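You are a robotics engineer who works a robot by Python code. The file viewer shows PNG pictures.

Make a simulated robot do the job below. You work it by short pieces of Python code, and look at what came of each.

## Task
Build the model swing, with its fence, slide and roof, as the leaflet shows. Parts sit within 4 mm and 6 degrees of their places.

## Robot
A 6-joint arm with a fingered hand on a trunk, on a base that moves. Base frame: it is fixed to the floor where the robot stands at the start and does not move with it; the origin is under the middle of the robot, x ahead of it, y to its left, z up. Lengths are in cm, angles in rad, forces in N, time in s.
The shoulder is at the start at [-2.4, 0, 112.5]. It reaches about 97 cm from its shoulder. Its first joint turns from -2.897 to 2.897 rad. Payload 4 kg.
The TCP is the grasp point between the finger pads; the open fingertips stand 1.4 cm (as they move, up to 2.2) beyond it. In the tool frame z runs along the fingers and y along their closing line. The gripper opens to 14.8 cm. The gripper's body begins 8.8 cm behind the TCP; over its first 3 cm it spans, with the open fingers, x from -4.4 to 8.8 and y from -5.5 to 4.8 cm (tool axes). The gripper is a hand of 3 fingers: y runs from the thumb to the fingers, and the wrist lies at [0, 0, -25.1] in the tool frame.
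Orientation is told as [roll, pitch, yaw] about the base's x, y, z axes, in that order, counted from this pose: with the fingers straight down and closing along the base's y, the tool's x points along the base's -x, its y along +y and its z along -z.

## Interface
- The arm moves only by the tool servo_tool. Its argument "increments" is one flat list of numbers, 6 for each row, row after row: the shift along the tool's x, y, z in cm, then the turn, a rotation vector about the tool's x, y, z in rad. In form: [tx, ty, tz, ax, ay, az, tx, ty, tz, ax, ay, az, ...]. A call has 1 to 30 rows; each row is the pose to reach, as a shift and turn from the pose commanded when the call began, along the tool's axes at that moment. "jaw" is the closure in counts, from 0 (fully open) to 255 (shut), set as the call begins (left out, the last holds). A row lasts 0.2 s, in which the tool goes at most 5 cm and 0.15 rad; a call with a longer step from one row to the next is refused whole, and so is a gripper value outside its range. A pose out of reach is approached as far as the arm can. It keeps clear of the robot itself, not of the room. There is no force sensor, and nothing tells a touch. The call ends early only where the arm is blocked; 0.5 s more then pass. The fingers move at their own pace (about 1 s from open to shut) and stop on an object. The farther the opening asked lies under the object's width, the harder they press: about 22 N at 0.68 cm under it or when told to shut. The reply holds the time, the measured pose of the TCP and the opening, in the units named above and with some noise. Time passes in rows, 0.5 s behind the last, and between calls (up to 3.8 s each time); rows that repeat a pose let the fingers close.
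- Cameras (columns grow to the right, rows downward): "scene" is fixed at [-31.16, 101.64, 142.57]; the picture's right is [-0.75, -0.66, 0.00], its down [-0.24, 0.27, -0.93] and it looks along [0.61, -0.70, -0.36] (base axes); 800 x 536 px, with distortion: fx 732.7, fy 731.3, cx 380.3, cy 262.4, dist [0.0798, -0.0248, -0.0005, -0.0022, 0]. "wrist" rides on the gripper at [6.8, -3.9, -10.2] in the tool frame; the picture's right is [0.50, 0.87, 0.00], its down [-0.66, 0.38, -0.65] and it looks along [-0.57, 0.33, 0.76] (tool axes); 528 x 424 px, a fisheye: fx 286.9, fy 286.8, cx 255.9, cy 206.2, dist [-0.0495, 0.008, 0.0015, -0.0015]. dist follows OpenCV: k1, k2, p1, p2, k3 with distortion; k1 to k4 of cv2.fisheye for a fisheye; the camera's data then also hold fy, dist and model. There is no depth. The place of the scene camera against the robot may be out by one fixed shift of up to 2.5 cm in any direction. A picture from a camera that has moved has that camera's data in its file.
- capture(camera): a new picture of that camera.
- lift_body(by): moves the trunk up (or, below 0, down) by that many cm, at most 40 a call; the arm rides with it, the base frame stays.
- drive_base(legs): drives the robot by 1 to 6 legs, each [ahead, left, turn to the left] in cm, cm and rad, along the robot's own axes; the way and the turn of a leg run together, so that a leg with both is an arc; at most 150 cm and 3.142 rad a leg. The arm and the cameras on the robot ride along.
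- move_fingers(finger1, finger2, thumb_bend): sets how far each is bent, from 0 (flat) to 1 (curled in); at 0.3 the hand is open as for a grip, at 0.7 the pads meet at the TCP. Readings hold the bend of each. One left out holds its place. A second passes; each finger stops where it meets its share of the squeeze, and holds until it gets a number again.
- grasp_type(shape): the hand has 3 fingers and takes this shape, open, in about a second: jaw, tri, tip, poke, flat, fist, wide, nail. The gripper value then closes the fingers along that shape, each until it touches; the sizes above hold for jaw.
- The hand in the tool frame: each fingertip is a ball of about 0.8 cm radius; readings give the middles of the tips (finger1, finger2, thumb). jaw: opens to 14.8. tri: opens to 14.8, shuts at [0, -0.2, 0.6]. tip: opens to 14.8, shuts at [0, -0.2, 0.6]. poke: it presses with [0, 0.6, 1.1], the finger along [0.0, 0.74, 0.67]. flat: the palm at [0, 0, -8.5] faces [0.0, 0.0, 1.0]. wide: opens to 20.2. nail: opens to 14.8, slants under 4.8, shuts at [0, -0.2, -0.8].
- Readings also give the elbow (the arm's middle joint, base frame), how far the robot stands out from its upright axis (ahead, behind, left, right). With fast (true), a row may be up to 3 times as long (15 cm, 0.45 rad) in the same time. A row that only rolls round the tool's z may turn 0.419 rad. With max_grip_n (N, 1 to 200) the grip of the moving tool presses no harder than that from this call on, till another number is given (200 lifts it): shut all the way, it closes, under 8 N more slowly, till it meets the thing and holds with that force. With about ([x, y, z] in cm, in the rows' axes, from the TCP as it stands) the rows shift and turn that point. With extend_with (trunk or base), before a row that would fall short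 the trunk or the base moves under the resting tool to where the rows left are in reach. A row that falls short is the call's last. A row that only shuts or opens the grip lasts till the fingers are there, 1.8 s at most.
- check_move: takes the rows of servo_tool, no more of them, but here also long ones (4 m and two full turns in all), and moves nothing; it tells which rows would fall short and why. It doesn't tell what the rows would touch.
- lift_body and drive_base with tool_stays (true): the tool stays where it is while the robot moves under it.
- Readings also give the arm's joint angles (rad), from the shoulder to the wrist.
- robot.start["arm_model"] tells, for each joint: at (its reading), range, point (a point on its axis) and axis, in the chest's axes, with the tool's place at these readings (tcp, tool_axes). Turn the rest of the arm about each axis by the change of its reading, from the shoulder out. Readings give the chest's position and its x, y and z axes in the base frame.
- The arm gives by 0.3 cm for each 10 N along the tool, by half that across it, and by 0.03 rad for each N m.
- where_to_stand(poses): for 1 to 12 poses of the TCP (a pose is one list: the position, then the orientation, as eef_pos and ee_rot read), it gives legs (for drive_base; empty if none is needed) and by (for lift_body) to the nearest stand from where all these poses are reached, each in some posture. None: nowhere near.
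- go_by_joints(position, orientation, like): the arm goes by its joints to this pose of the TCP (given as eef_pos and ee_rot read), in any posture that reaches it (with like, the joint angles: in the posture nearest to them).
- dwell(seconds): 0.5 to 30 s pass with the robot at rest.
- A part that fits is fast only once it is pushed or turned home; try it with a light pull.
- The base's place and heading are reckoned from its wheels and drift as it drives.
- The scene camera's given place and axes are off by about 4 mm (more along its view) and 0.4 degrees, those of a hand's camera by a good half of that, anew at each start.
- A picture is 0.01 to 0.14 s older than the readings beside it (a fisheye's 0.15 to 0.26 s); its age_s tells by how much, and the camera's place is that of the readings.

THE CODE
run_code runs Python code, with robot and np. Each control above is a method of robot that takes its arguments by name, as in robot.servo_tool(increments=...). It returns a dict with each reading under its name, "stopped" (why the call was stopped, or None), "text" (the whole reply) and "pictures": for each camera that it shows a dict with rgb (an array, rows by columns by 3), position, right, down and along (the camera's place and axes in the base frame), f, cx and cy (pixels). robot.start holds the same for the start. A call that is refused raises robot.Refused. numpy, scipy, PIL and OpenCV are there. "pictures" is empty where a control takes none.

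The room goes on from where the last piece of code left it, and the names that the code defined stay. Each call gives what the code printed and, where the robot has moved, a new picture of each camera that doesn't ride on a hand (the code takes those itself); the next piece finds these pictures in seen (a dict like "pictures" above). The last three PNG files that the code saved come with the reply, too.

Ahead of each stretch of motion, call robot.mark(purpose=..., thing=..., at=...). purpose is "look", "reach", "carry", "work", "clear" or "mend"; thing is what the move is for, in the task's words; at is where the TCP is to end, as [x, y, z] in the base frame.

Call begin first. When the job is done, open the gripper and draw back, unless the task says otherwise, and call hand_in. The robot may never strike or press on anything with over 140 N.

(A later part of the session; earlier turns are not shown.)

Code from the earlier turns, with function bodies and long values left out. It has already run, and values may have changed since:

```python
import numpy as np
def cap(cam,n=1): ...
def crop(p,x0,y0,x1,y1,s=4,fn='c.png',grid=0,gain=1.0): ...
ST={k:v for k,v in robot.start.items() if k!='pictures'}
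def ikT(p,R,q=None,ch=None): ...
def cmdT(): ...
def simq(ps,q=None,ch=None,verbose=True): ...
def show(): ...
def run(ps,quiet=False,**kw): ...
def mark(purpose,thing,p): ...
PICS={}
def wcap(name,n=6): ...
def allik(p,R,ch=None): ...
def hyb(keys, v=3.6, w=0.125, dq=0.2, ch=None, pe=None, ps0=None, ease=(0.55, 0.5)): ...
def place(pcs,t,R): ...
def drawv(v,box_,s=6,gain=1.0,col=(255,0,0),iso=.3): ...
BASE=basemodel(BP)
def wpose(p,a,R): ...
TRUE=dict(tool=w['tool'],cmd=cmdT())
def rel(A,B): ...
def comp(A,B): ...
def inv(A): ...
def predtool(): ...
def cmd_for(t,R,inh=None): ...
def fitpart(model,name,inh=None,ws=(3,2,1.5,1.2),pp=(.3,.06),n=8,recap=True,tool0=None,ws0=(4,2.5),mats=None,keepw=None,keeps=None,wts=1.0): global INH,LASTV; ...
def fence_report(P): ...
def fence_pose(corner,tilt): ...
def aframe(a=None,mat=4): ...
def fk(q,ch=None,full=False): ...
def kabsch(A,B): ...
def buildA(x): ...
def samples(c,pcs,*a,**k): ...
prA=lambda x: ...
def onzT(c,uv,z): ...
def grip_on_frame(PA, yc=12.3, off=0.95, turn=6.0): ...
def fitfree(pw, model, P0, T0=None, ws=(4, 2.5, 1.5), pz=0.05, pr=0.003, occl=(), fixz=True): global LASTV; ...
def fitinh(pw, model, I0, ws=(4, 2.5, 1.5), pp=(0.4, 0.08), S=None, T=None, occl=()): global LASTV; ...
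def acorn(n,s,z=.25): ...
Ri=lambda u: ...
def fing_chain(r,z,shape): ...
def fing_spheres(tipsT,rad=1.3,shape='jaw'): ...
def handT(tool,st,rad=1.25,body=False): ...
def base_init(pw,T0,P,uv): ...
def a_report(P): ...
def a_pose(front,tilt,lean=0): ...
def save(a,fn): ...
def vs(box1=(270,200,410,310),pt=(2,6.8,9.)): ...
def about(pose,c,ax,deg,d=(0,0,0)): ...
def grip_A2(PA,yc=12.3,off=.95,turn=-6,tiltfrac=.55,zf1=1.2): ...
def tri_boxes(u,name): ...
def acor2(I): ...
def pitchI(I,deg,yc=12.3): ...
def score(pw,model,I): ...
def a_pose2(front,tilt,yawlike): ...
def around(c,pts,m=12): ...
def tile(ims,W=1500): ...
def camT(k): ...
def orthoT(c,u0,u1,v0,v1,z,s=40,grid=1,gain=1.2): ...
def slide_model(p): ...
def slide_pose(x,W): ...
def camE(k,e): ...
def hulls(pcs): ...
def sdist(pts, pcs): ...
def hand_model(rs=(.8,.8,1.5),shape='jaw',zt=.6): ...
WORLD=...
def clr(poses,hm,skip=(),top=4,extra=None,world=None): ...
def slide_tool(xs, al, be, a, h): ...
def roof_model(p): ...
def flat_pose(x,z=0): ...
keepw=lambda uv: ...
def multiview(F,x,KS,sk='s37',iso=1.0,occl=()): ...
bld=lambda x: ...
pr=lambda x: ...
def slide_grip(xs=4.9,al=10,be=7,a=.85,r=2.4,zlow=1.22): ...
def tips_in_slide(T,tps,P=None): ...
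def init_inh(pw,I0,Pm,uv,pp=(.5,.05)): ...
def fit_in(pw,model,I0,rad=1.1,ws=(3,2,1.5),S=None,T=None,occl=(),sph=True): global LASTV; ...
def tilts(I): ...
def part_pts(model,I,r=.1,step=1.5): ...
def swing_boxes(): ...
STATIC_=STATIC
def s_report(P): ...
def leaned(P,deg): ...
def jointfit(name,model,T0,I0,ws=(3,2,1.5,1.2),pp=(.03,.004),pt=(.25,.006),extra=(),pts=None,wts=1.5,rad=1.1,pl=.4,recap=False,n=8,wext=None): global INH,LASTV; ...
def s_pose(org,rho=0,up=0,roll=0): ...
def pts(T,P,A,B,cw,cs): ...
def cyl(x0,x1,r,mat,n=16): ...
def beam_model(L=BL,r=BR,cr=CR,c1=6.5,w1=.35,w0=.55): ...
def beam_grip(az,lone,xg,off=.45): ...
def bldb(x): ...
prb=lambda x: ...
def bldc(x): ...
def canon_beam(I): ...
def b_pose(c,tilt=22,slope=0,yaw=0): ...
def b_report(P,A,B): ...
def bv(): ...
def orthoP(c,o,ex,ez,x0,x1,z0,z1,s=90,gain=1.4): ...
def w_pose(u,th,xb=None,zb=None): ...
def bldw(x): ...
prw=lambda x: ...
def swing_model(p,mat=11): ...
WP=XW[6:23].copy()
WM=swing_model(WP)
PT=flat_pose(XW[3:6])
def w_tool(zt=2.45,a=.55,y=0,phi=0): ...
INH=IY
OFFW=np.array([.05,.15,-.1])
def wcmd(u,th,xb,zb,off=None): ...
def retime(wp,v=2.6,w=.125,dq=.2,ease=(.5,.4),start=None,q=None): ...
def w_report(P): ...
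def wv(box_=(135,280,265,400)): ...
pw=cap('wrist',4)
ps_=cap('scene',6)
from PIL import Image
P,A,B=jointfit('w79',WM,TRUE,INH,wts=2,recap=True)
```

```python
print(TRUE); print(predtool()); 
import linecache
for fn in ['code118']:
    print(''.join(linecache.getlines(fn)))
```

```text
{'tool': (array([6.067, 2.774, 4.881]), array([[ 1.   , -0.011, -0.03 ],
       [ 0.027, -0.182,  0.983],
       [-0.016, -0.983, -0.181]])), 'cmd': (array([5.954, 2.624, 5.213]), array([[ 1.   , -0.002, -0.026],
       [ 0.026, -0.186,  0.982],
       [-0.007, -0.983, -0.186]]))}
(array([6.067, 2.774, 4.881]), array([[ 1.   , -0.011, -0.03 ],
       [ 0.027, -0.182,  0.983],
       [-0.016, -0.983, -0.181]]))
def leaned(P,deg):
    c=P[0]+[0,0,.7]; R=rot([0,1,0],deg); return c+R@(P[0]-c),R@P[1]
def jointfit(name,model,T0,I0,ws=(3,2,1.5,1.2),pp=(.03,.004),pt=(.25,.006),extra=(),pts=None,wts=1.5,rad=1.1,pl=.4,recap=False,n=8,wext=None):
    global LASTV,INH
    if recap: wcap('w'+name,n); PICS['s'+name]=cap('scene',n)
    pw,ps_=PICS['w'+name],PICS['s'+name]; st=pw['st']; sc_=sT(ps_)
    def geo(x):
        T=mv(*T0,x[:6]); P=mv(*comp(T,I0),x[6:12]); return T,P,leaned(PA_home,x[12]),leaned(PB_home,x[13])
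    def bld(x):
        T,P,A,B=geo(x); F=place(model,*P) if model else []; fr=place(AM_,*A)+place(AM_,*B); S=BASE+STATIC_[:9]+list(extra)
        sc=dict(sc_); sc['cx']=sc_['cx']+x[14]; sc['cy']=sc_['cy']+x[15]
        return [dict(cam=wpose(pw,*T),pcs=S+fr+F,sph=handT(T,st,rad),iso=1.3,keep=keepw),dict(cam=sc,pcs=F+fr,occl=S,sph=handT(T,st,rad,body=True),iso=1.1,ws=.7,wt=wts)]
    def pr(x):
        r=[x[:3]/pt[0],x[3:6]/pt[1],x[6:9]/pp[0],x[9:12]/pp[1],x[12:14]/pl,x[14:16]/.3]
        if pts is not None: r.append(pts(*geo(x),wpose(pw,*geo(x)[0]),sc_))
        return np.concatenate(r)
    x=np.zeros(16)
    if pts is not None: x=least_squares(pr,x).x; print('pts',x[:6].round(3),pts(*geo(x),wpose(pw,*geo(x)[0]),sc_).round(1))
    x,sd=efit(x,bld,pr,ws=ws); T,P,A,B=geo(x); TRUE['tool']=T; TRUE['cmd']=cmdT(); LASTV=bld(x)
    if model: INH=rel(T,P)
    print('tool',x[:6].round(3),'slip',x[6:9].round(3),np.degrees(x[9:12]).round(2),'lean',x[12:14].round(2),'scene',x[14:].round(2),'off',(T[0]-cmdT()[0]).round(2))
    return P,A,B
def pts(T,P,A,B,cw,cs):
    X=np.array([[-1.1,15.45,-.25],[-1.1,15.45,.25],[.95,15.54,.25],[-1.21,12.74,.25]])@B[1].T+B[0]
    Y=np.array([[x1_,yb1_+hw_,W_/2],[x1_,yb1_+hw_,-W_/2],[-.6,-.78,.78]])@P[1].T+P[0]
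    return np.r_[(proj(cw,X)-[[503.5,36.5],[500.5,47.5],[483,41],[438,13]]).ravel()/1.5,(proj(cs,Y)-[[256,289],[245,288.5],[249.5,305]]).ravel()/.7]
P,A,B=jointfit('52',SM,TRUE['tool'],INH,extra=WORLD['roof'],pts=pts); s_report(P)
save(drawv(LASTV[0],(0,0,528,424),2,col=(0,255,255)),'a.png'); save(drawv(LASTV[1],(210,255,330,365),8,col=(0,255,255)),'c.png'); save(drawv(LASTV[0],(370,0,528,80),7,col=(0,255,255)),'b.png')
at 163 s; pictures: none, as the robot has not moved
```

```python
ks=[k for k in linecache.cache if k.startswith('code')]
ks=sorted(ks,key=lambda s:int(s[4:]) if s[4:].isdigit() else -1)
P,A,B=jointfit('79',WM,predtool(),INH,extra=WORLD['slide']+WORLD['beam'],pp=(.1,.02),wts=2,recap=True,ws=(3,2,1.5,1.2),pl=.3); w_report(P); wv()
for th,xb in [(13,9.9),(11,9.95),(10,9.95),(8,9.95)]:
    cc=cmd_for(*w_pose(6.11,th,xb,.93))
    pt=comp(w_pose(6.11,th,xb,.93),inv(INH))
    print(th,xb,np.round(cc[0],2), np.round(pt[0],2))
    print('  closed',clr([pt],hand_model((0.8,0.8,1.1)),skip=('yellow',),top=2))
    print('  open',clr([pt],hand_model((1.7,1.7,1.7)),skip=('yellow',),top=2))
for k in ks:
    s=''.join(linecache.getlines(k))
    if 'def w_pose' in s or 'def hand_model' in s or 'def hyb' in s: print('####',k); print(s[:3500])
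```

```text
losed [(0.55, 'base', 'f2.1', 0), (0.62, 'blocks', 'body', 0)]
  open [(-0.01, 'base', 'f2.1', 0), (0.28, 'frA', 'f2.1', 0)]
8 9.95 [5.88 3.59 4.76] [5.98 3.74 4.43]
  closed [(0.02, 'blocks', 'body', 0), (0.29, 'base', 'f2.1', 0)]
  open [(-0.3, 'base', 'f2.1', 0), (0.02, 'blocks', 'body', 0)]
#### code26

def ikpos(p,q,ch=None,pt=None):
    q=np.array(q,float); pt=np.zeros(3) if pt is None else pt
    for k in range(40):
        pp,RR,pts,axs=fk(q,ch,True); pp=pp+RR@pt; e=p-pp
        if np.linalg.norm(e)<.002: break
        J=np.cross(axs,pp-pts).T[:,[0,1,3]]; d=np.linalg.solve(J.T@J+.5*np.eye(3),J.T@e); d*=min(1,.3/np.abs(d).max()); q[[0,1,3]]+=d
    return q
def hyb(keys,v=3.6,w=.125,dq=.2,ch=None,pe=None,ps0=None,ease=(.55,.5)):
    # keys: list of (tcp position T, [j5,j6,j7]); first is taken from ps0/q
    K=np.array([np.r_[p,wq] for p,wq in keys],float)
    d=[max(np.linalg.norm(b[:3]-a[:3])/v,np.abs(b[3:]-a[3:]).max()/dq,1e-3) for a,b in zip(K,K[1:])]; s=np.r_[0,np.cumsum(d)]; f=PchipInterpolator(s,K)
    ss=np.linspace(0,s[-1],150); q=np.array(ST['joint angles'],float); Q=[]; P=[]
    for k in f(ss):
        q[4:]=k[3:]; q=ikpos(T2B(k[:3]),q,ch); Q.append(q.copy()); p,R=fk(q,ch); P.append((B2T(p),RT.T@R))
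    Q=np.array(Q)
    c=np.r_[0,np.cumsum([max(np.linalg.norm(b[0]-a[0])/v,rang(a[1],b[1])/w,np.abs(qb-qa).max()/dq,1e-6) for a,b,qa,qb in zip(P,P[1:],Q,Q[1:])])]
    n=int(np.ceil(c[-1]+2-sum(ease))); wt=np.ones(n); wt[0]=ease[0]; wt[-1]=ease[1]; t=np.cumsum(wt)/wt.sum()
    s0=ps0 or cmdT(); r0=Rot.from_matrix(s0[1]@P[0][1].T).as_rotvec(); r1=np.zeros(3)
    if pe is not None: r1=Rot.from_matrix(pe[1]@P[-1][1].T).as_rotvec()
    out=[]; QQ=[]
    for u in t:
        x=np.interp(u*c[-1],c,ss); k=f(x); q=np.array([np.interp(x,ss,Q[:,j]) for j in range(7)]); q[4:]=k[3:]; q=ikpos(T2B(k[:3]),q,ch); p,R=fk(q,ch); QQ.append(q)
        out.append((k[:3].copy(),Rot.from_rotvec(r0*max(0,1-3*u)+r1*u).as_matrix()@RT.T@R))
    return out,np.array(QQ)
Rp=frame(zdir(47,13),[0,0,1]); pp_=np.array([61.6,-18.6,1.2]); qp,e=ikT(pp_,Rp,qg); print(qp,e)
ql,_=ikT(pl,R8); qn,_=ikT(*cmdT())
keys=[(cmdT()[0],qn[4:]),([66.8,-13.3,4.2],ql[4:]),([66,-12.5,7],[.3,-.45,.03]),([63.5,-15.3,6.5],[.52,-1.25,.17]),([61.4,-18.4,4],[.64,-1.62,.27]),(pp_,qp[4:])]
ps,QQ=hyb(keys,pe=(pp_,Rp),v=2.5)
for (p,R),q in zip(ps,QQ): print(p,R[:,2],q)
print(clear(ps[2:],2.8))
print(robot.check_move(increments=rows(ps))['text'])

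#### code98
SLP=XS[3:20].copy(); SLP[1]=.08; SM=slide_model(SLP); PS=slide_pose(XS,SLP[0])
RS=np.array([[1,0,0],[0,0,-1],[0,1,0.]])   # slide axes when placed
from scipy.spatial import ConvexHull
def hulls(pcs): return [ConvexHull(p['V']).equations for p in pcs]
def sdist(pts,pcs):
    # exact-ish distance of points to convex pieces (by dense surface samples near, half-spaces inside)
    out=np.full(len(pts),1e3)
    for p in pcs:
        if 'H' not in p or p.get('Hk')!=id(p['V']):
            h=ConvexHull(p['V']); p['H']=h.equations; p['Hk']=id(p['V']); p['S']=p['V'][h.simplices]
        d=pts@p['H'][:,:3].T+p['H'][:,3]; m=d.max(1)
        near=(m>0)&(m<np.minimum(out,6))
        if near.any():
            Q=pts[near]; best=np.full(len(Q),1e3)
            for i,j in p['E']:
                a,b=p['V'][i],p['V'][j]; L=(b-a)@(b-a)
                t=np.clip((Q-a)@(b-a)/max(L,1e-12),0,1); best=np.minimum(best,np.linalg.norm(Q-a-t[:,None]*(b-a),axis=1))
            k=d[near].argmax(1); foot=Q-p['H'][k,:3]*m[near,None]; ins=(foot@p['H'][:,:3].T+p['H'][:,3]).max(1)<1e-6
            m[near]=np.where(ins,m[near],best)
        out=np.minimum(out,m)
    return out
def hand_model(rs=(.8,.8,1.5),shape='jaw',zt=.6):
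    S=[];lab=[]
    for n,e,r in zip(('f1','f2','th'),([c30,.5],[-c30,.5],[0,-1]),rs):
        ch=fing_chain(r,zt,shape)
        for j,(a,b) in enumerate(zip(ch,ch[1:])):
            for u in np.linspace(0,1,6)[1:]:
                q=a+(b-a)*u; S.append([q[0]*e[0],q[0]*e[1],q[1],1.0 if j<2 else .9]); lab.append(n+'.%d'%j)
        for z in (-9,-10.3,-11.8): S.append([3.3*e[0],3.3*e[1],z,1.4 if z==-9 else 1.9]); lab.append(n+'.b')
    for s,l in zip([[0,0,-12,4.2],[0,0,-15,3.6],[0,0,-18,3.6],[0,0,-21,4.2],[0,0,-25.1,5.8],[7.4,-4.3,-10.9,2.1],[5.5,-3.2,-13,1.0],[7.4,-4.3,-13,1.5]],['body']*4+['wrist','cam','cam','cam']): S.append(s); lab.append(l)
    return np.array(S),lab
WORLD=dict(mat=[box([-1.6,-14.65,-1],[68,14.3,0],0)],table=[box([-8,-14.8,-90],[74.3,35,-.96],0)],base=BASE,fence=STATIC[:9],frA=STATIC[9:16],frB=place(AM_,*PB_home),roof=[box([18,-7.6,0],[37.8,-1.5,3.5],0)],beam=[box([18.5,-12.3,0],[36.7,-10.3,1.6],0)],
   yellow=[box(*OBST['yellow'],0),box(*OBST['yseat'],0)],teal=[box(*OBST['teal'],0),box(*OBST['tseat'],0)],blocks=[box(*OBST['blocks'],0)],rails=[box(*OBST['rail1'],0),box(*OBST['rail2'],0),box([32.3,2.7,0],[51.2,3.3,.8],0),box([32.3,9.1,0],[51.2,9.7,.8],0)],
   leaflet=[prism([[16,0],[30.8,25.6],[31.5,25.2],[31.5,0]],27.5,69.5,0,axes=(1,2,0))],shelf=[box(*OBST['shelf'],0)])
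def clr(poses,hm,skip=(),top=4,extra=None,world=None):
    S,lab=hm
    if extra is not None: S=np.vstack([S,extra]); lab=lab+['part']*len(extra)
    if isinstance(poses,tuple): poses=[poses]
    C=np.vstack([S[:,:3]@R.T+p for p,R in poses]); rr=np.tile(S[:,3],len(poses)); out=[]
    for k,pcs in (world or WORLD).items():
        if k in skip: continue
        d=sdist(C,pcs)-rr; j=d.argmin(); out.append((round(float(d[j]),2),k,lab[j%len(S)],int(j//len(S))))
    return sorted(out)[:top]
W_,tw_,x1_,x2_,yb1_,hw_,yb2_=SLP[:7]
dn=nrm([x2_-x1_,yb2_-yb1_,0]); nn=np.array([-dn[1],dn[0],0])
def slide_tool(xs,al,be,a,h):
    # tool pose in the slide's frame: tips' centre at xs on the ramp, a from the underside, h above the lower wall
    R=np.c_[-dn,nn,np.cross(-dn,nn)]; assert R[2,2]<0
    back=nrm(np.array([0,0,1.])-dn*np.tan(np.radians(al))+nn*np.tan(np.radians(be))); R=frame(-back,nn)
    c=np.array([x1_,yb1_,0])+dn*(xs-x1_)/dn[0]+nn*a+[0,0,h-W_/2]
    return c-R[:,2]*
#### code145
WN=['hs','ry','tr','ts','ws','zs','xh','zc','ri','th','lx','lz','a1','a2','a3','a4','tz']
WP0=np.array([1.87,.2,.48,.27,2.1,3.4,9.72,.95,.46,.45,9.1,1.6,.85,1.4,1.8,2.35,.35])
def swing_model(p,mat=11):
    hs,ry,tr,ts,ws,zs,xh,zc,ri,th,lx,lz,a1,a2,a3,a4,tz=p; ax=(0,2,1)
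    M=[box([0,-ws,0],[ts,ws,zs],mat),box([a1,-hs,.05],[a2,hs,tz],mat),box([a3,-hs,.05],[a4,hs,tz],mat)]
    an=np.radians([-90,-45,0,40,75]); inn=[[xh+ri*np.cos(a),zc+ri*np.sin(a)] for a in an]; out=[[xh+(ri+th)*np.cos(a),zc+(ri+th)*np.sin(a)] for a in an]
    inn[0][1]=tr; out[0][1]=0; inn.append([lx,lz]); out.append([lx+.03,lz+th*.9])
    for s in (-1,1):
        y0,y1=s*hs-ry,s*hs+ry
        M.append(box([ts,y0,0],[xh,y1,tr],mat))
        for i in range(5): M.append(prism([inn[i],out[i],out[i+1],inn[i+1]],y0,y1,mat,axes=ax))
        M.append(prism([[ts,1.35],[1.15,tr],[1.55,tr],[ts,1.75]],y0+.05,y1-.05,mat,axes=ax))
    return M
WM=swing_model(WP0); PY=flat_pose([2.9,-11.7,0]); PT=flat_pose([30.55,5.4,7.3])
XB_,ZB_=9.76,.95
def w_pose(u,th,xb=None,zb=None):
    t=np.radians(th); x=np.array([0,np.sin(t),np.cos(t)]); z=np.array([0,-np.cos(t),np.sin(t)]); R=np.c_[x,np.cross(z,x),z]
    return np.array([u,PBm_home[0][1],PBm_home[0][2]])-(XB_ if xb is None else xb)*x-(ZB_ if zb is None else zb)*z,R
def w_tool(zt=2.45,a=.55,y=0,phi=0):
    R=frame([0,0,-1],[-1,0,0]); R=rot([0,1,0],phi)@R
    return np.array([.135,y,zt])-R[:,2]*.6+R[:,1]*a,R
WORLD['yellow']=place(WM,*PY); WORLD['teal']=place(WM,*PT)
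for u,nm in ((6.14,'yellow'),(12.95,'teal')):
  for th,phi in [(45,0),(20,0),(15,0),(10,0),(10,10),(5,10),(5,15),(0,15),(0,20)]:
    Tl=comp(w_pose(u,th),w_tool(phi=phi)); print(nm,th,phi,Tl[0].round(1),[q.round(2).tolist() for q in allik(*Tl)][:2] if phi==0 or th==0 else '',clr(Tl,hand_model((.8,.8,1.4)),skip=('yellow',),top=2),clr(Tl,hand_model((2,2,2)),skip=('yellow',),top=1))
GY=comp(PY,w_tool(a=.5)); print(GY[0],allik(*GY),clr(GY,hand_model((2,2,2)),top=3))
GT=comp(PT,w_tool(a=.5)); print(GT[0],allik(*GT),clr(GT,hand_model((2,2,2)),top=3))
at 163 s; pictures: a.png, c.png, b.png
```

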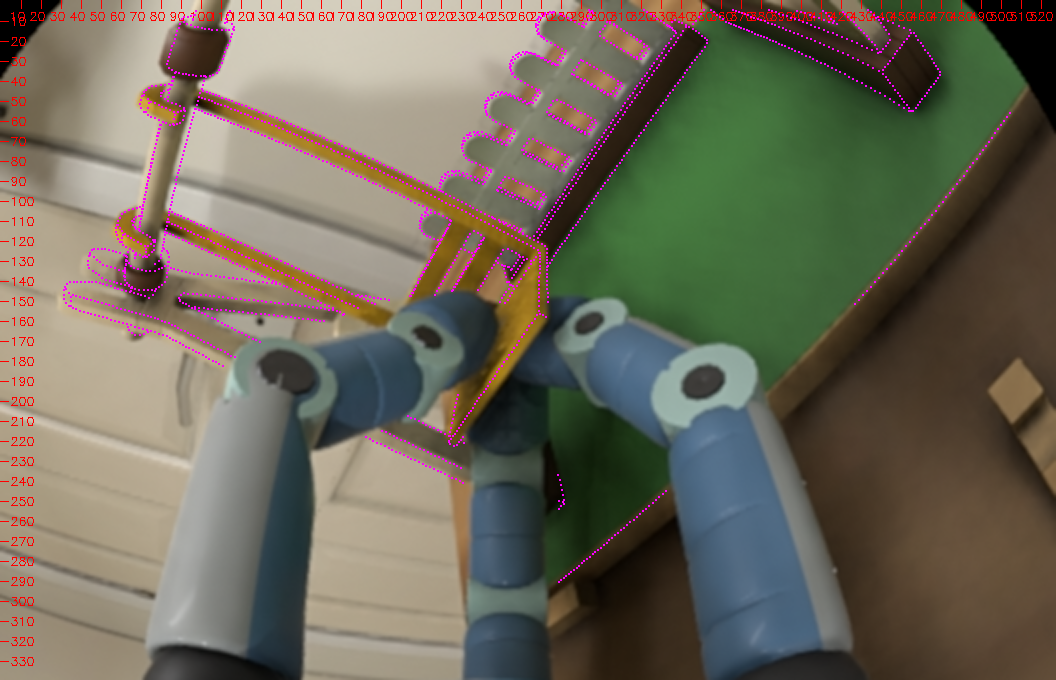

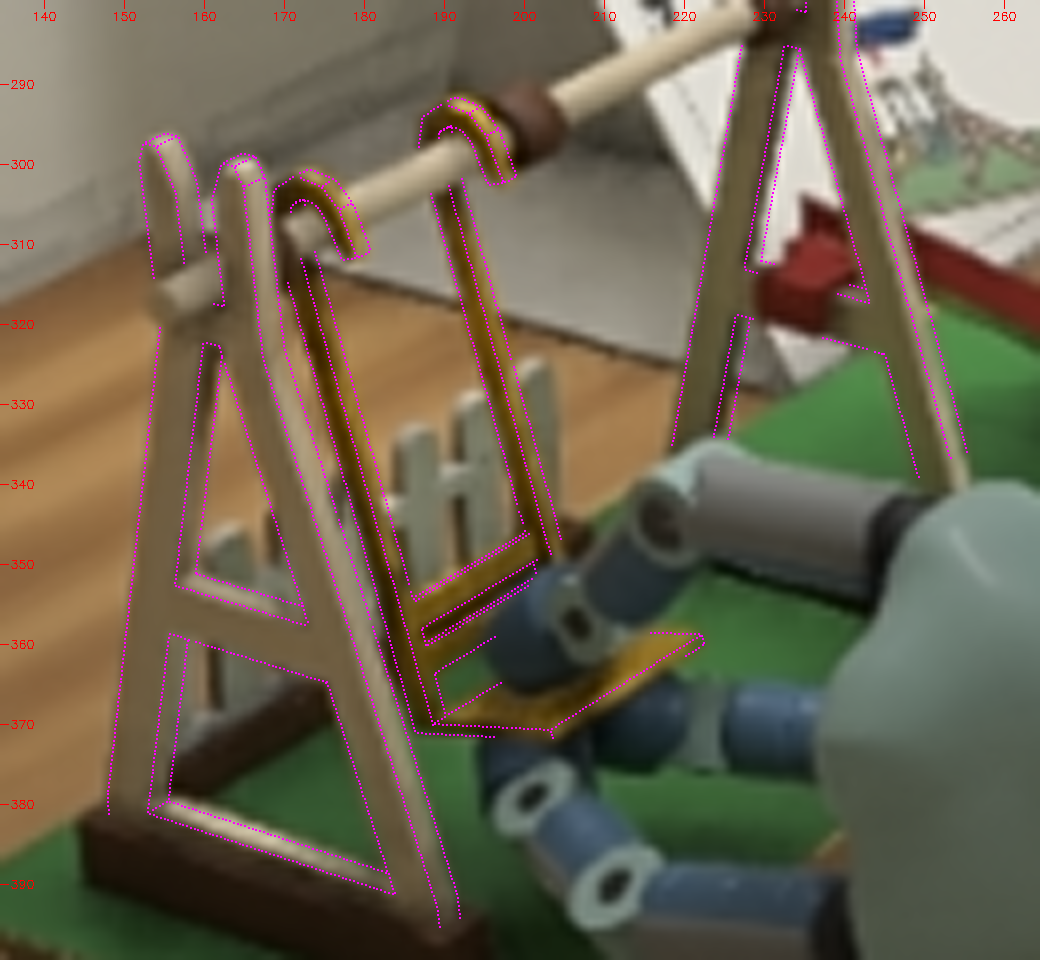

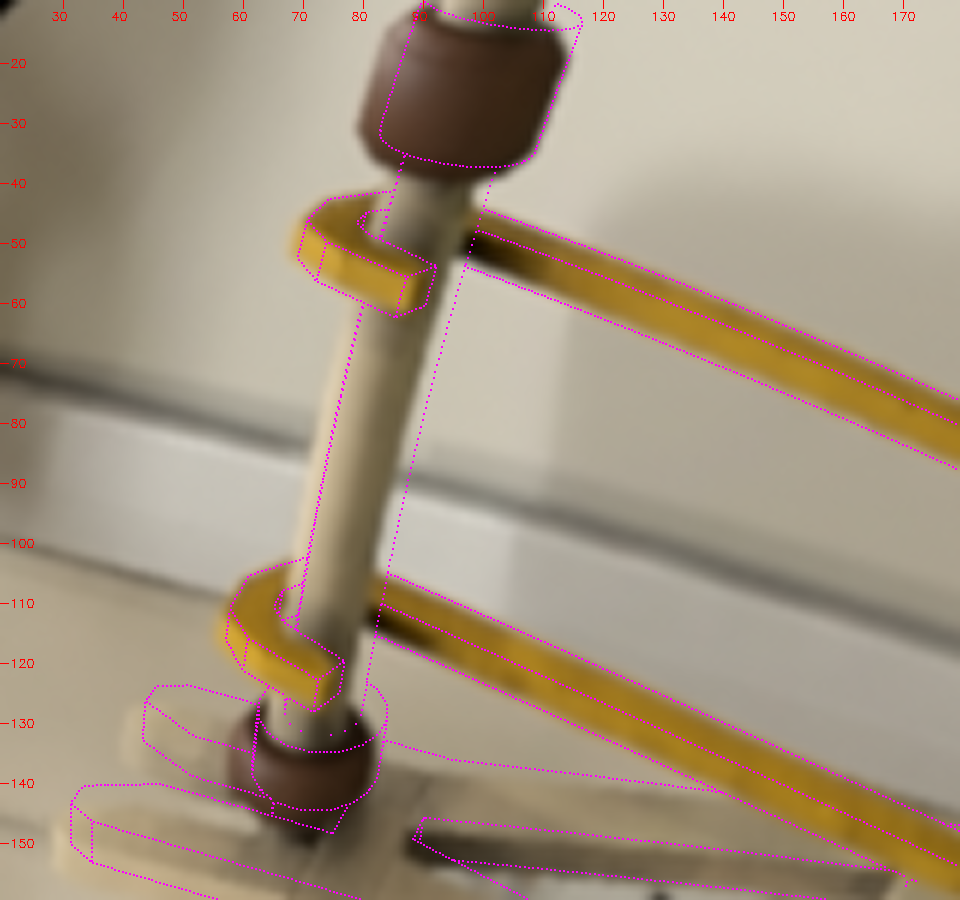

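```python
w_report(P); off=TRUE['tool'][0]-cmdT()[0]; print(off, np.array([p['V'] for p in STATIC_[:1]]).reshape(-1,3).min(0), np.vstack([p['V'] for p in STATIC_[1:9]]).min(0))
c1=cmd_for(*w_pose(6.12,12,9.97,.93)); print(c1[0].round(2), cmdT()[0].round(2))
back=[(c1[0]+[0.05*d,-d,0.02*d],c1[1]) for d in (0,.6,1.6,2.8,4.0)]
tr=lambda ps:[(p+off,R) for p,R in ps]
print(clr(tr([c1]),hand_model((.8,.8,1.1)),skip=('yellow',),top=3))
for r in (1.5,1.7,2.05): print(r,clr(tr(back),hand_model((r,r,r)),skip=('yellow',),top=3))
simq([c1]+back)
```

```text
U 4.32 beam at x 9.83 z 0.78 | U 8.02 beam at x 9.83 z 0.81 | theta 13.0 | x.U -0.0 z.U 0.4
[ 0.101  0.15  -0.332] [ 4.028 11.881  1.196] [ 4.027 11.876  2.196]
[5.89 2.9  4.98] [5.95 2.62 5.21]
[(0.85, 'base', 'f2.1', 0), (1.04, 'blocks', 'f1.0', 0), (1.05, 'frA', 'f2.1', 0)]
1.5 [(0.31, 'blocks', 'f1.0', 3), (0.37, 'base', 'f2.1', 0), (0.66, 'frA', 'f2.1', 0)]
1.7 [(0.25, 'base', 'f2.1', 0), (0.25, 'blocks', 'f1.0', 3), (0.56, 'frA', 'f2.1', 0)]
2.05 [(0.11, 'base', 'f2.1', 0), (0.14, 'blocks', 'f1.0', 3), (0.46, 'frA', 'f2.1', 0)]
n 6 maxerr 0.00 maxstep [0.016 0.019 0.    0.033 0.011 0.022 0.014] end [-0.981  0.992  0.     1.826 -2.341  1.3   -0.255] min|j6| 1.21
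at 163 s; pictures: none, as the robot has not moved
```

```python
cc=cmdT()
back=[(cc[0]+[0.06*d,-d,0.05*d],cc[1]) for d in (0,.5,1.4,2.6,3.8,4.6)]
c_=clr(tr(back),hand_model((1.65,)*3),skip=('yellow',),top=3); print(c_); assert c_[0][0]>.45
mark('clear','yellow swing',back[-1][0])
run([cc]+back,jaw=226)
pw=wcap('w80',4); PICS['s80']=cap('scene',4)
save(crop(pw,0,0,528,340,2,None,0,1.0),'a.png'); save(crop(PICS['s80'],135,270,285,410,7,None,0,1.1),'b.png')
```

```text
[(0.61, 'blocks', 'f1.0', 2), (0.65, 'base', 'f2.1', 0), (0.91, 'frA', 'f2.1', 0)]
t 165.0 T [ 6.216 -1.999  5.43 ] err [-0.014 -0.023 -0.013] [ 0.002  0.002 -0.   ] w 1.73 q [-0.991, 0.965, 0.0, 1.862, -2.337, 1.293, -0.246] 
 tips [[1.38, 0.78, 0.46], [-1.38, 0.77, 0.6], [0.02, -1.66, 0.6]] bend [0.66, 0.66, 0.65] base [0.26, -0.08, -0.002] chest [-5.39, 0.03, 113.02]
at 165 s; pictures: scene, a.png, b.png
```

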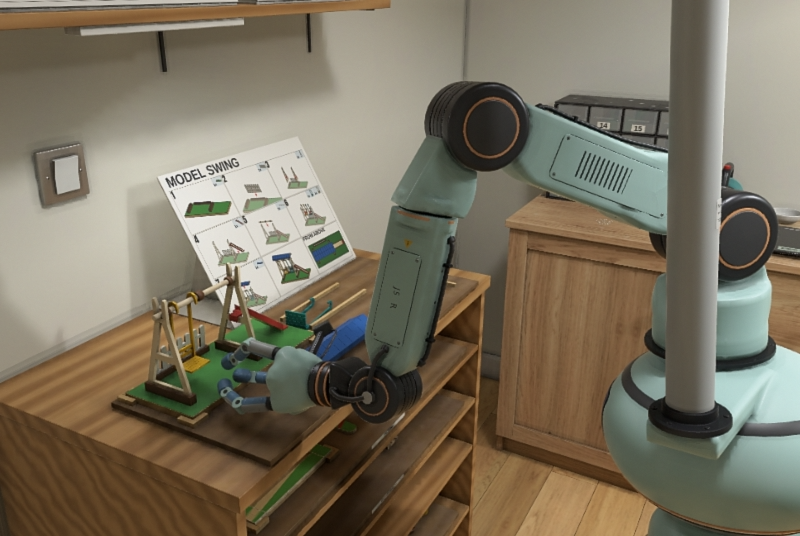

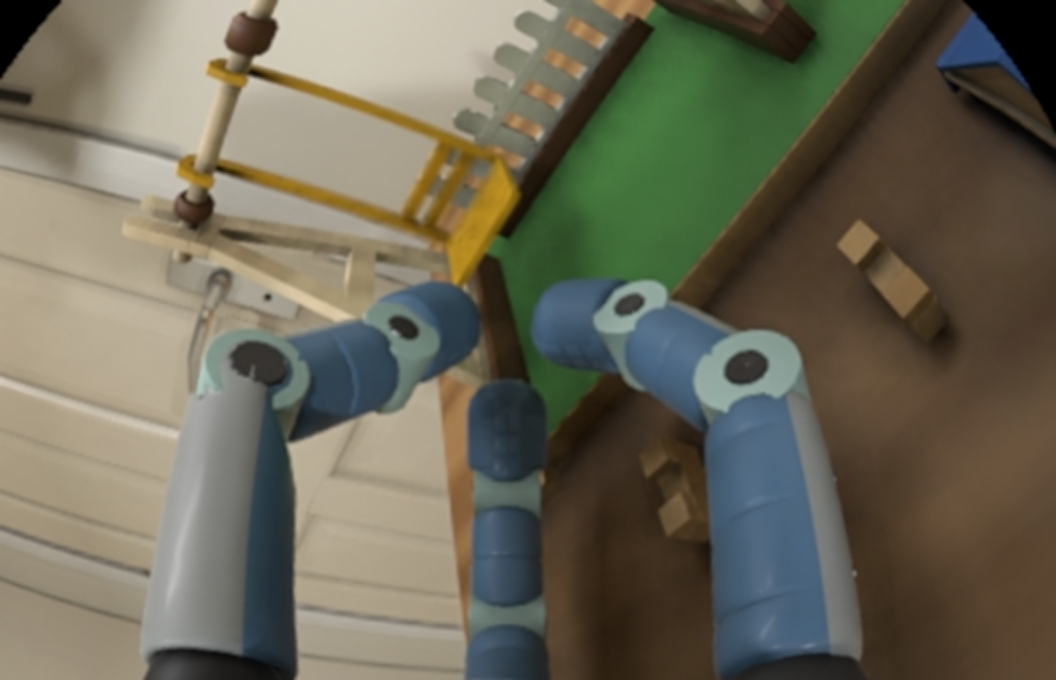

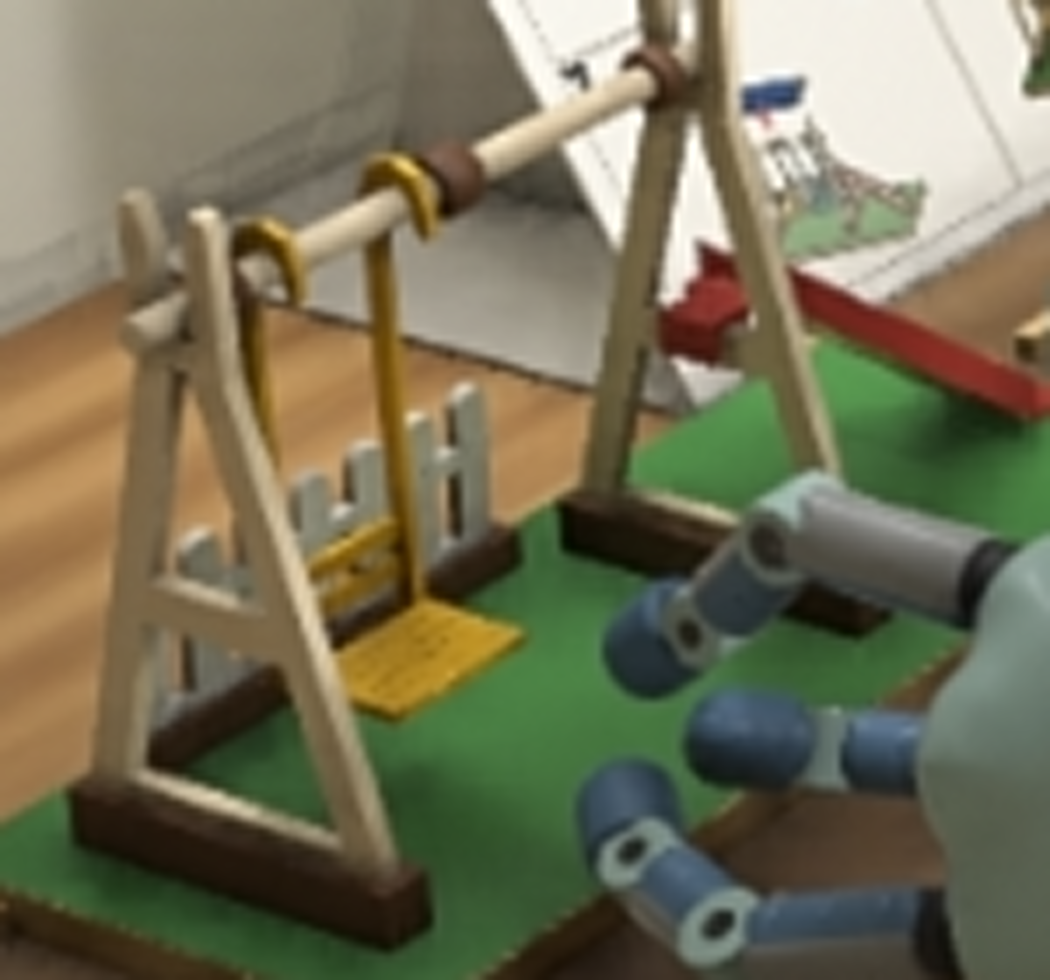

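```python
pw=wcap('w81',10); PICS['s81']=cap('scene',8)
PYh=w_pose(6.15,1.0); T0=predtool(); I0=rel(T0,PYh); INH_keep=INH
P,A,B=jointfit('81',WM,T0,I0,extra=WORLD['slide']+WORLD['beam']+WORLD['roof'],pp=(.5,.06),wts=2,ws=(7,5,3,2,1.5,1.2),pl=.3); w_report(P); wv()
PY_home=P; WORLD['yellow']=place(WM,*P)
save(crop(pw,455,0,528,90,11,None,0,1.5),'b.png')
```

```text
n,rms px [(1704, 0.49), (331, 0.68)]
tool [ 0.072 -0.057 -0.048 -0.005 -0.005 -0.004] slip [-0.118  0.651  0.425] [3.49 0.51 0.92] lean [-0.34 -0.35] scene [-0.33  0.1 ] off [ 0.17  0.09 -0.38]
U 4.35 beam at x 9.76 z 0.96 | U 8.06 beam at x 9.77 z 1.01 | theta -2.2 | x.U 0.3 z.U 0.7
at 165 s; pictures: a.png, c.png, b.png
```

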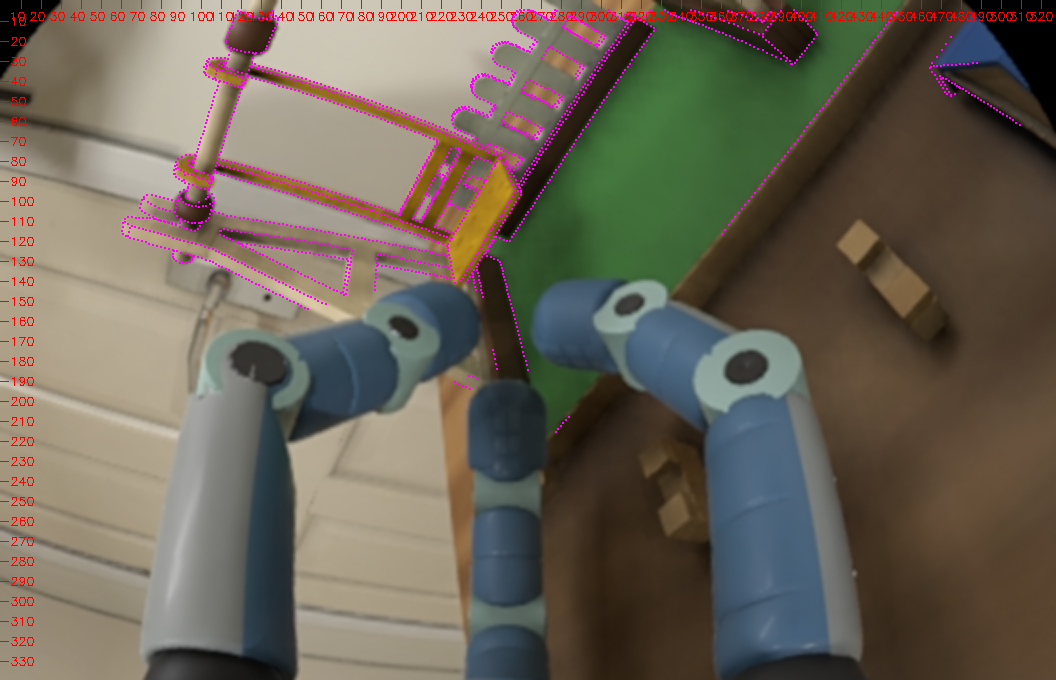

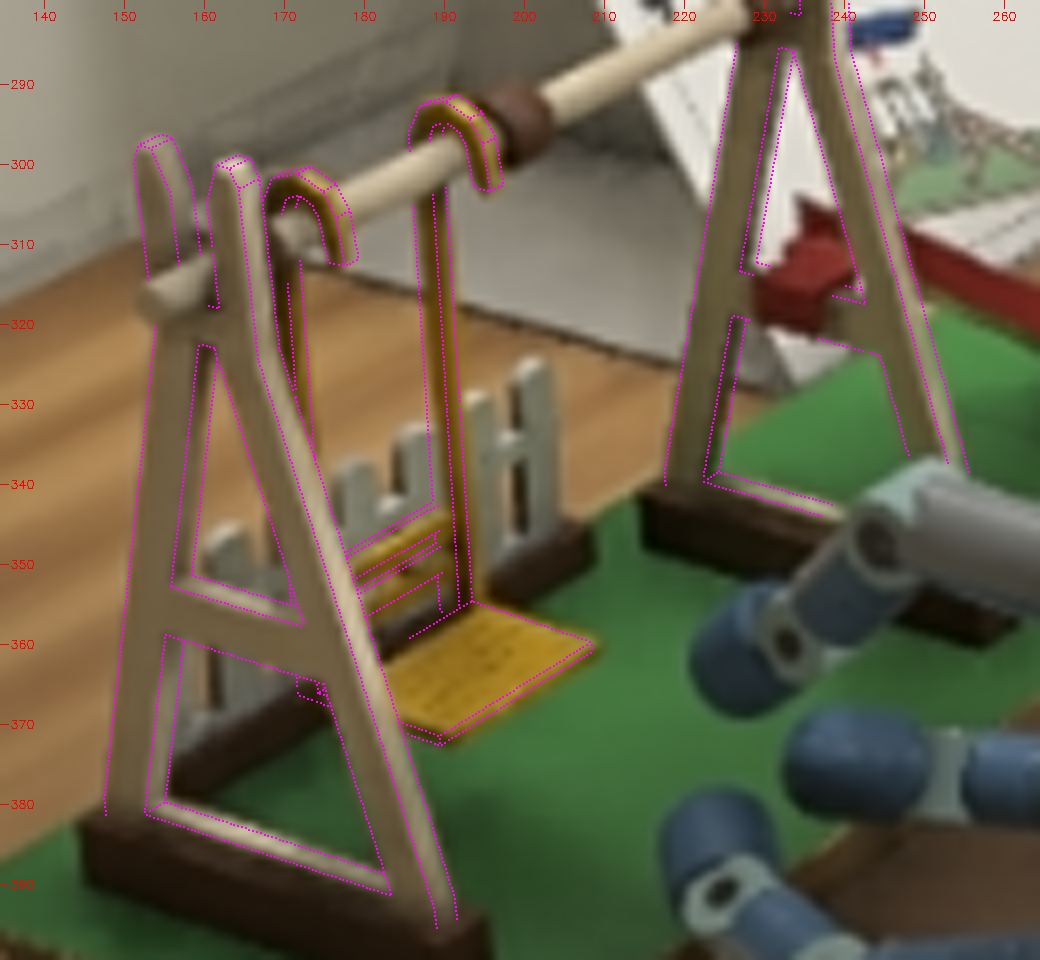

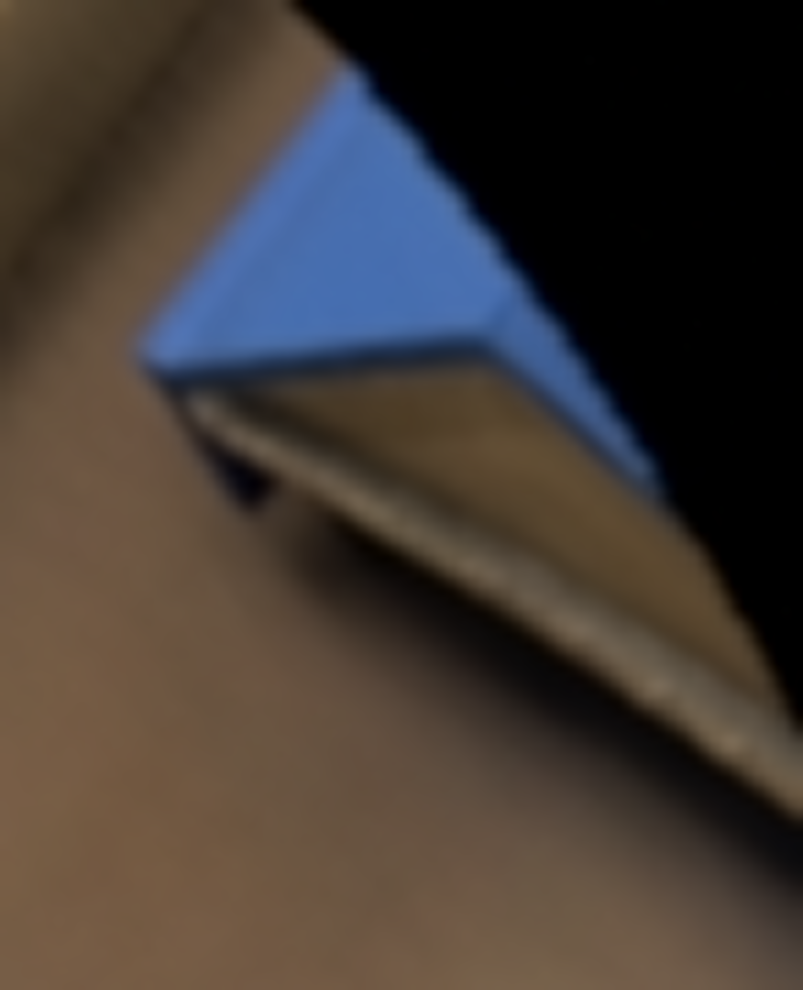

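```python
for zt in (2.3,2.55):
  for y in (0,-.4,-.8):
    for phi in (0,):
      for r in (1.65,1.9):
        G=comp(PT,w_tool(zt=zt,a=.52,y=y,phi=phi))
        print(zt,y,phi,r,G[0].round(2),clr([G,(G[0]+[0,0,1.5],G[1]),(G[0]+[0,0,3],G[1])],hand_model((r,r,r)),top=4))
print(PT[1].round(2))
print([ (p['V'].min(0).round(2),p['V'].max(0).round(2)) for p in WORLD['slide']])
```

```text
2.3 0 0 1.65 [30.14  5.27  2.9 ] [(0.04, 'slide', 'f2.2', 0), (0.13, 'teal', 'th.2', 0), (0.23, 'base', 'f2.2', 0), (1.4, 'mat', 'f1.2', 0)]
2.3 0 0 1.9 [30.14  5.27  2.9 ] [(-0.0, 'slide', 'f2.2', 0), (0.23, 'base', 'f1.2', 0), (0.38, 'teal', 'th.2', 0), (1.4, 'mat', 'f1.2', 0)]
2.3 -0.4 0 1.65 [30.19  4.87  2.9 ] [(0.06, 'slide', 'f2.2', 0), (0.13, 'teal', 'th.2', 0), (0.23, 'base', 'f2.2', 0), (1.4, 'mat', 'f1.2', 0)]
2.3 -0.4 0 1.9 [30.19  4.87  2.9 ] [(0.01, 'slide', 'f2.2', 0), (0.23, 'base', 'f1.2', 0), (0.38, 'teal', 'th.2', 0), (1.4, 'mat', 'f1.2', 0)]
2.3 -0.8 0 1.65 [30.24  4.48  2.9 ] [(0.08, 'slide', 'f2.2', 0), (0.13, 'teal', 'th.2', 0), (0.23, 'base', 'f2.2', 0), (1.19, 'rails', 'th.2', 0)]
2.3 -0.8 0 1.9 [30.24  4.48  2.9 ] [(0.02, 'slide', 'f2.2', 0), (0.23, 'base', 'f2.2', 0), (0.38, 'teal', 'th.2', 0), (1.18, 'rails', 'th.2', 0)]
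2.55 0 0 1.65 [30.14  5.27  3.15] [(0.13, 'teal', 'th.2', 0), (0.28, 'slide', 'f2.2', 0), (0.48, 'base', 'f2.2', 0), (1.65, 'mat', 'f1.2', 0)]
2.55 0 0 1.9 [30.14  5.27  3.15] [(0.24, 'slide', 'f2.2', 0), (0.38, 'teal', 'th.2', 0), (0.48, 'base', 'f1.2', 0), (1.65, 'mat', 'f1.2', 0)]
2.55 -0.4 0 1.65 [30.19  4.87  3.15] [(0.13, 'teal', 'th.2', 0), (0.29, 'slide', 'f2.2', 0), (0.48, 'base', 'f2.2', 0), (1.65, 'mat', 'f1.2', 0)]
2.55 -0.4 0 1.9 [30.19  4.87  3.15] [(0.25, 'slide', 'f2.2', 0), (0.38, 'teal', 'th.2', 0), (0.48, 'base', 'f1.2', 0), (1.63, 'rails', 'th.2', 0)]
2.55 -0.8 0 1.65 [30.24  4.48  3.15] [(0.13, 'teal', 'th.2', 0), (0.31, 'slide', 'f2.2', 0), (0.48, 'base', 'f2.2', 0), (1.37, 'rails', 'th.2', 0)]
2.55 -0.8 0 1.9 [30.24  4.48  3.15] [(0.26, 'slide', 'f2.2', 0), (0.38, 'teal', 'th.2', 0), (0.48, 'base', 'f2.2', 0), (1.36, 'rails', 'th.2', 0)]
[[ 0.99 -0.13  0.  ]
 [ 0.13  0.99  0.  ]
 [ 0.    0.    1.  ]]
[(array([18.33,  5.54,  1.12]), array([27.41,  5.71,  9.22])), (array([18.34,  7.97,  1.11]), array([27.42,  8.13,  9.21])), (array([18.33,  5.62,  1.11]), array([27.42,  8.05,  8.29])), (array([27.41,  5.54,  1.11]), array([28.79,  8.05,  1.43])), (array([17.8 ,  5.62,  7.97]), array([18.35,  8.13,  8.27])), (array([16.3 ,  6.1 ,  7.98]), array([17.74,  7.66,  8.29])), (array([16.3 ,  6.1 ,  7.19]), array([16.63,  7.66,  7.99])), (array([17.28,  6.09,  7.2 ]), array([17.61,  7.66,  7.99]))]
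at 165 s; pictures: none, as the robot has not moved
```

```python
GT=comp(PT,w_tool(zt=2.55,a=.52,y=0))
cc=cmdT(); qn=np.array(ST['joint angles']); wa=qn[4:]
pre=(GT[0]+[0,0,4.0],GT[1]); qe,e_=ikT(*pre,q=[-.37,.86,0,1.18,-.06,.98,-1.5]); wb=qe[4:]; print(qe.round(2),e_, [q.round(2) for q in allik(*pre)])
keys=[(cc[0],wa),(cc[0]+[2.0,-1.5,2.6],wa*.9+wb*.1),(np.array([17,-4.5,11.5]),wa*.55+wb*.45),(np.array([27.5,2.0,11.5]),wa*.14+wb*.86),(pre[0],wb)]
ps,Q=hyb(keys,pe=pre,w=.13,v=3.2,dq=.2); print(len(ps)); simq(ps); off=TRUE['tool'][0]-cc[0]
pt=[(p+off,R) for p,R in ps]; print(clr(pt,hand_model((2,)*3),top=5)); print(clr(pt[2:],hand_model((2,)*3),top=5))
for (p,R),q in zip(ps,Q): print(p.round(1),R[:,2].round(2),q.round(2))
```

```text
[-0.37  0.8   0.    1.17 -0.06  1.04 -1.5 ] 0.0006257255695481717 [array([-0.37,  0.8 ,  0.  ,  1.17, -0.06,  1.04, -1.5 ])]
18
n 18 maxerr 0.00 maxstep [0.069 0.058 0.    0.059 0.175 0.019 0.096] end [-0.375  0.804  0.     1.172 -0.056  1.043 -1.503] min|j6| 1.04
[(2.09, 'blocks', 'f1.1', 0), (2.12, 'teal', 'f2.2', 17), (2.65, 'frB', 'body', 14), (3.01, 'beam', 'f2.0', 13), (3.29, 'slide', 'f2.2', 17)]
[(2.12, 'teal', 'f2.2', 15), (2.65, 'frB', 'body', 12), (3.01, 'beam', 'f2.0', 11), (3.29, 'slide', 'f2.2', 15), (4.1, 'base', 'f2.2', 15)]
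[ 7.  -2.8  6.7] [ 0.04  0.98 -0.2 ] [-1.02  0.93  0.    1.88 -2.24  1.28 -0.3 ]
[ 8.7 -3.6  8.3] [ 0.15  0.96 -0.24] [-1.05  0.87  0.    1.88 -2.07  1.26 -0.4 ]
[10.3 -3.9  9.4] [ 0.26  0.92 -0.28] [-1.06  0.84  0.    1.85 -1.9   1.25 -0.48]
[12.  -4.2 10.2] [ 0.36  0.87 -0.33] [-1.06  0.81  0.    1.82 -1.75  1.23 -0.57]
[13.6 -4.3 10.9] [ 0.45  0.8  -0.39] [-1.05  0.78  0.    1.78 -1.61  1.21 -0.65]
[15.1 -4.5 11.3] [ 0.51  0.73 -0.46] [-1.03  0.75  0.    1.74 -1.47  1.2  -0.72]
[16.6 -4.5 11.5] [ 0.56  0.65 -0.52] [-1.    0.73  0.    1.7  -1.35  1.18 -0.79]
[18.  -4.4 11.5] [ 0.58  0.56 -0.59] [-0.96  0.72  0.    1.66 -1.22  1.17 -0.86]
[19.4 -4.  11.5] [ 0.59  0.47 -0.66] [-0.92  0.7   0.    1.61 -1.1   1.16 -0.93]
[20.8 -3.3 11.5] [ 0.58  0.38 -0.72] [-0.86  0.7   0.    1.55 -0.98  1.14 -0.99]
[22.1 -2.5 11.5] [ 0.55  0.3  -0.78] [-0.81  0.69  0.    1.5  -0.87  1.13 -1.05]
[23.5 -1.5 11.5] [ 0.5   0.23 -0.84] [-0.74  0.69  0.    1.45 -0.75  1.12 -1.12]
[24.8 -0.4 11.5] [ 0.43  0.16 -0.89] [-0.68  0.68  0.    1.4  -0.63  1.11 -1.18]
[26.1  0.7 11.5] [ 0.35  0.11 -0.93] [-0.61  0.69  0.    1.35 -0.51  1.09 -1.25]
[27.4  1.9 11.5] [ 0.26  0.07 -0.96] [-0.54  0.69  0.    1.31 -0.39  1.08 -1.32]
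[28.6  3.1 10.7] [ 0.16  0.04 -0.99] [-0.48  0.71  0.    1.26 -0.26  1.07 -1.39]
[29.7  4.5  8.4] [ 0.05  0.01 -1.  ] [-0.41  0.77  0.    1.2  -0.12  1.05 -1.47]
[30.1  5.3  7.2] [-0. -0. -1.] [-0.37  0.8   0.    1.17 -0.06  1.04 -1.5 ]
at 165 s; pictures: none, as the robot has not moved
```

```python
mark('reach','teal swing',GT[0]); run(ps,jaw=215)
pw=wcap('w82',8); PICS['s82']=cap('scene',8); T0=(cmdT()[0]+[0,.1,-.1],cmdT()[1])
STAT=BASE+STATIC_[:9]+WORLD['frA']+WORLD['frB']+WORLD['slide']+WORLD['beam']
save(drawv(dict(cam=wpose(pw,*T0),pcs=STAT+WORLD['teal']+WORLD['roof']+WORLD['yellow'],sph=handT(T0,pw['st'],1.2)),(0,0,528,424),2,col=(255,0,255)),'a.png'); save(crop(pw,30,20,330,270,4,None,20,1.1),'b.png')
```

```text
t 169.5 T [30.007  5.192  7.25 ] err [-0.133 -0.077  0.1  ] [-0.    -0.004 -0.001] w 2.4 q [-0.379, 0.806, 0.0, 1.164, -0.059, 1.051, -1.496] 
 tips [[1.72, 0.91, 0.5], [-1.67, 1.06, 0.54], [0.01, -2.01, 0.58]] bend [0.64, 0.64, 0.63] base [0.26, -0.08, -0.002] chest [-5.4, 0.04, 113.02]
at 169 s; pictures: scene, a.png, b.png
```

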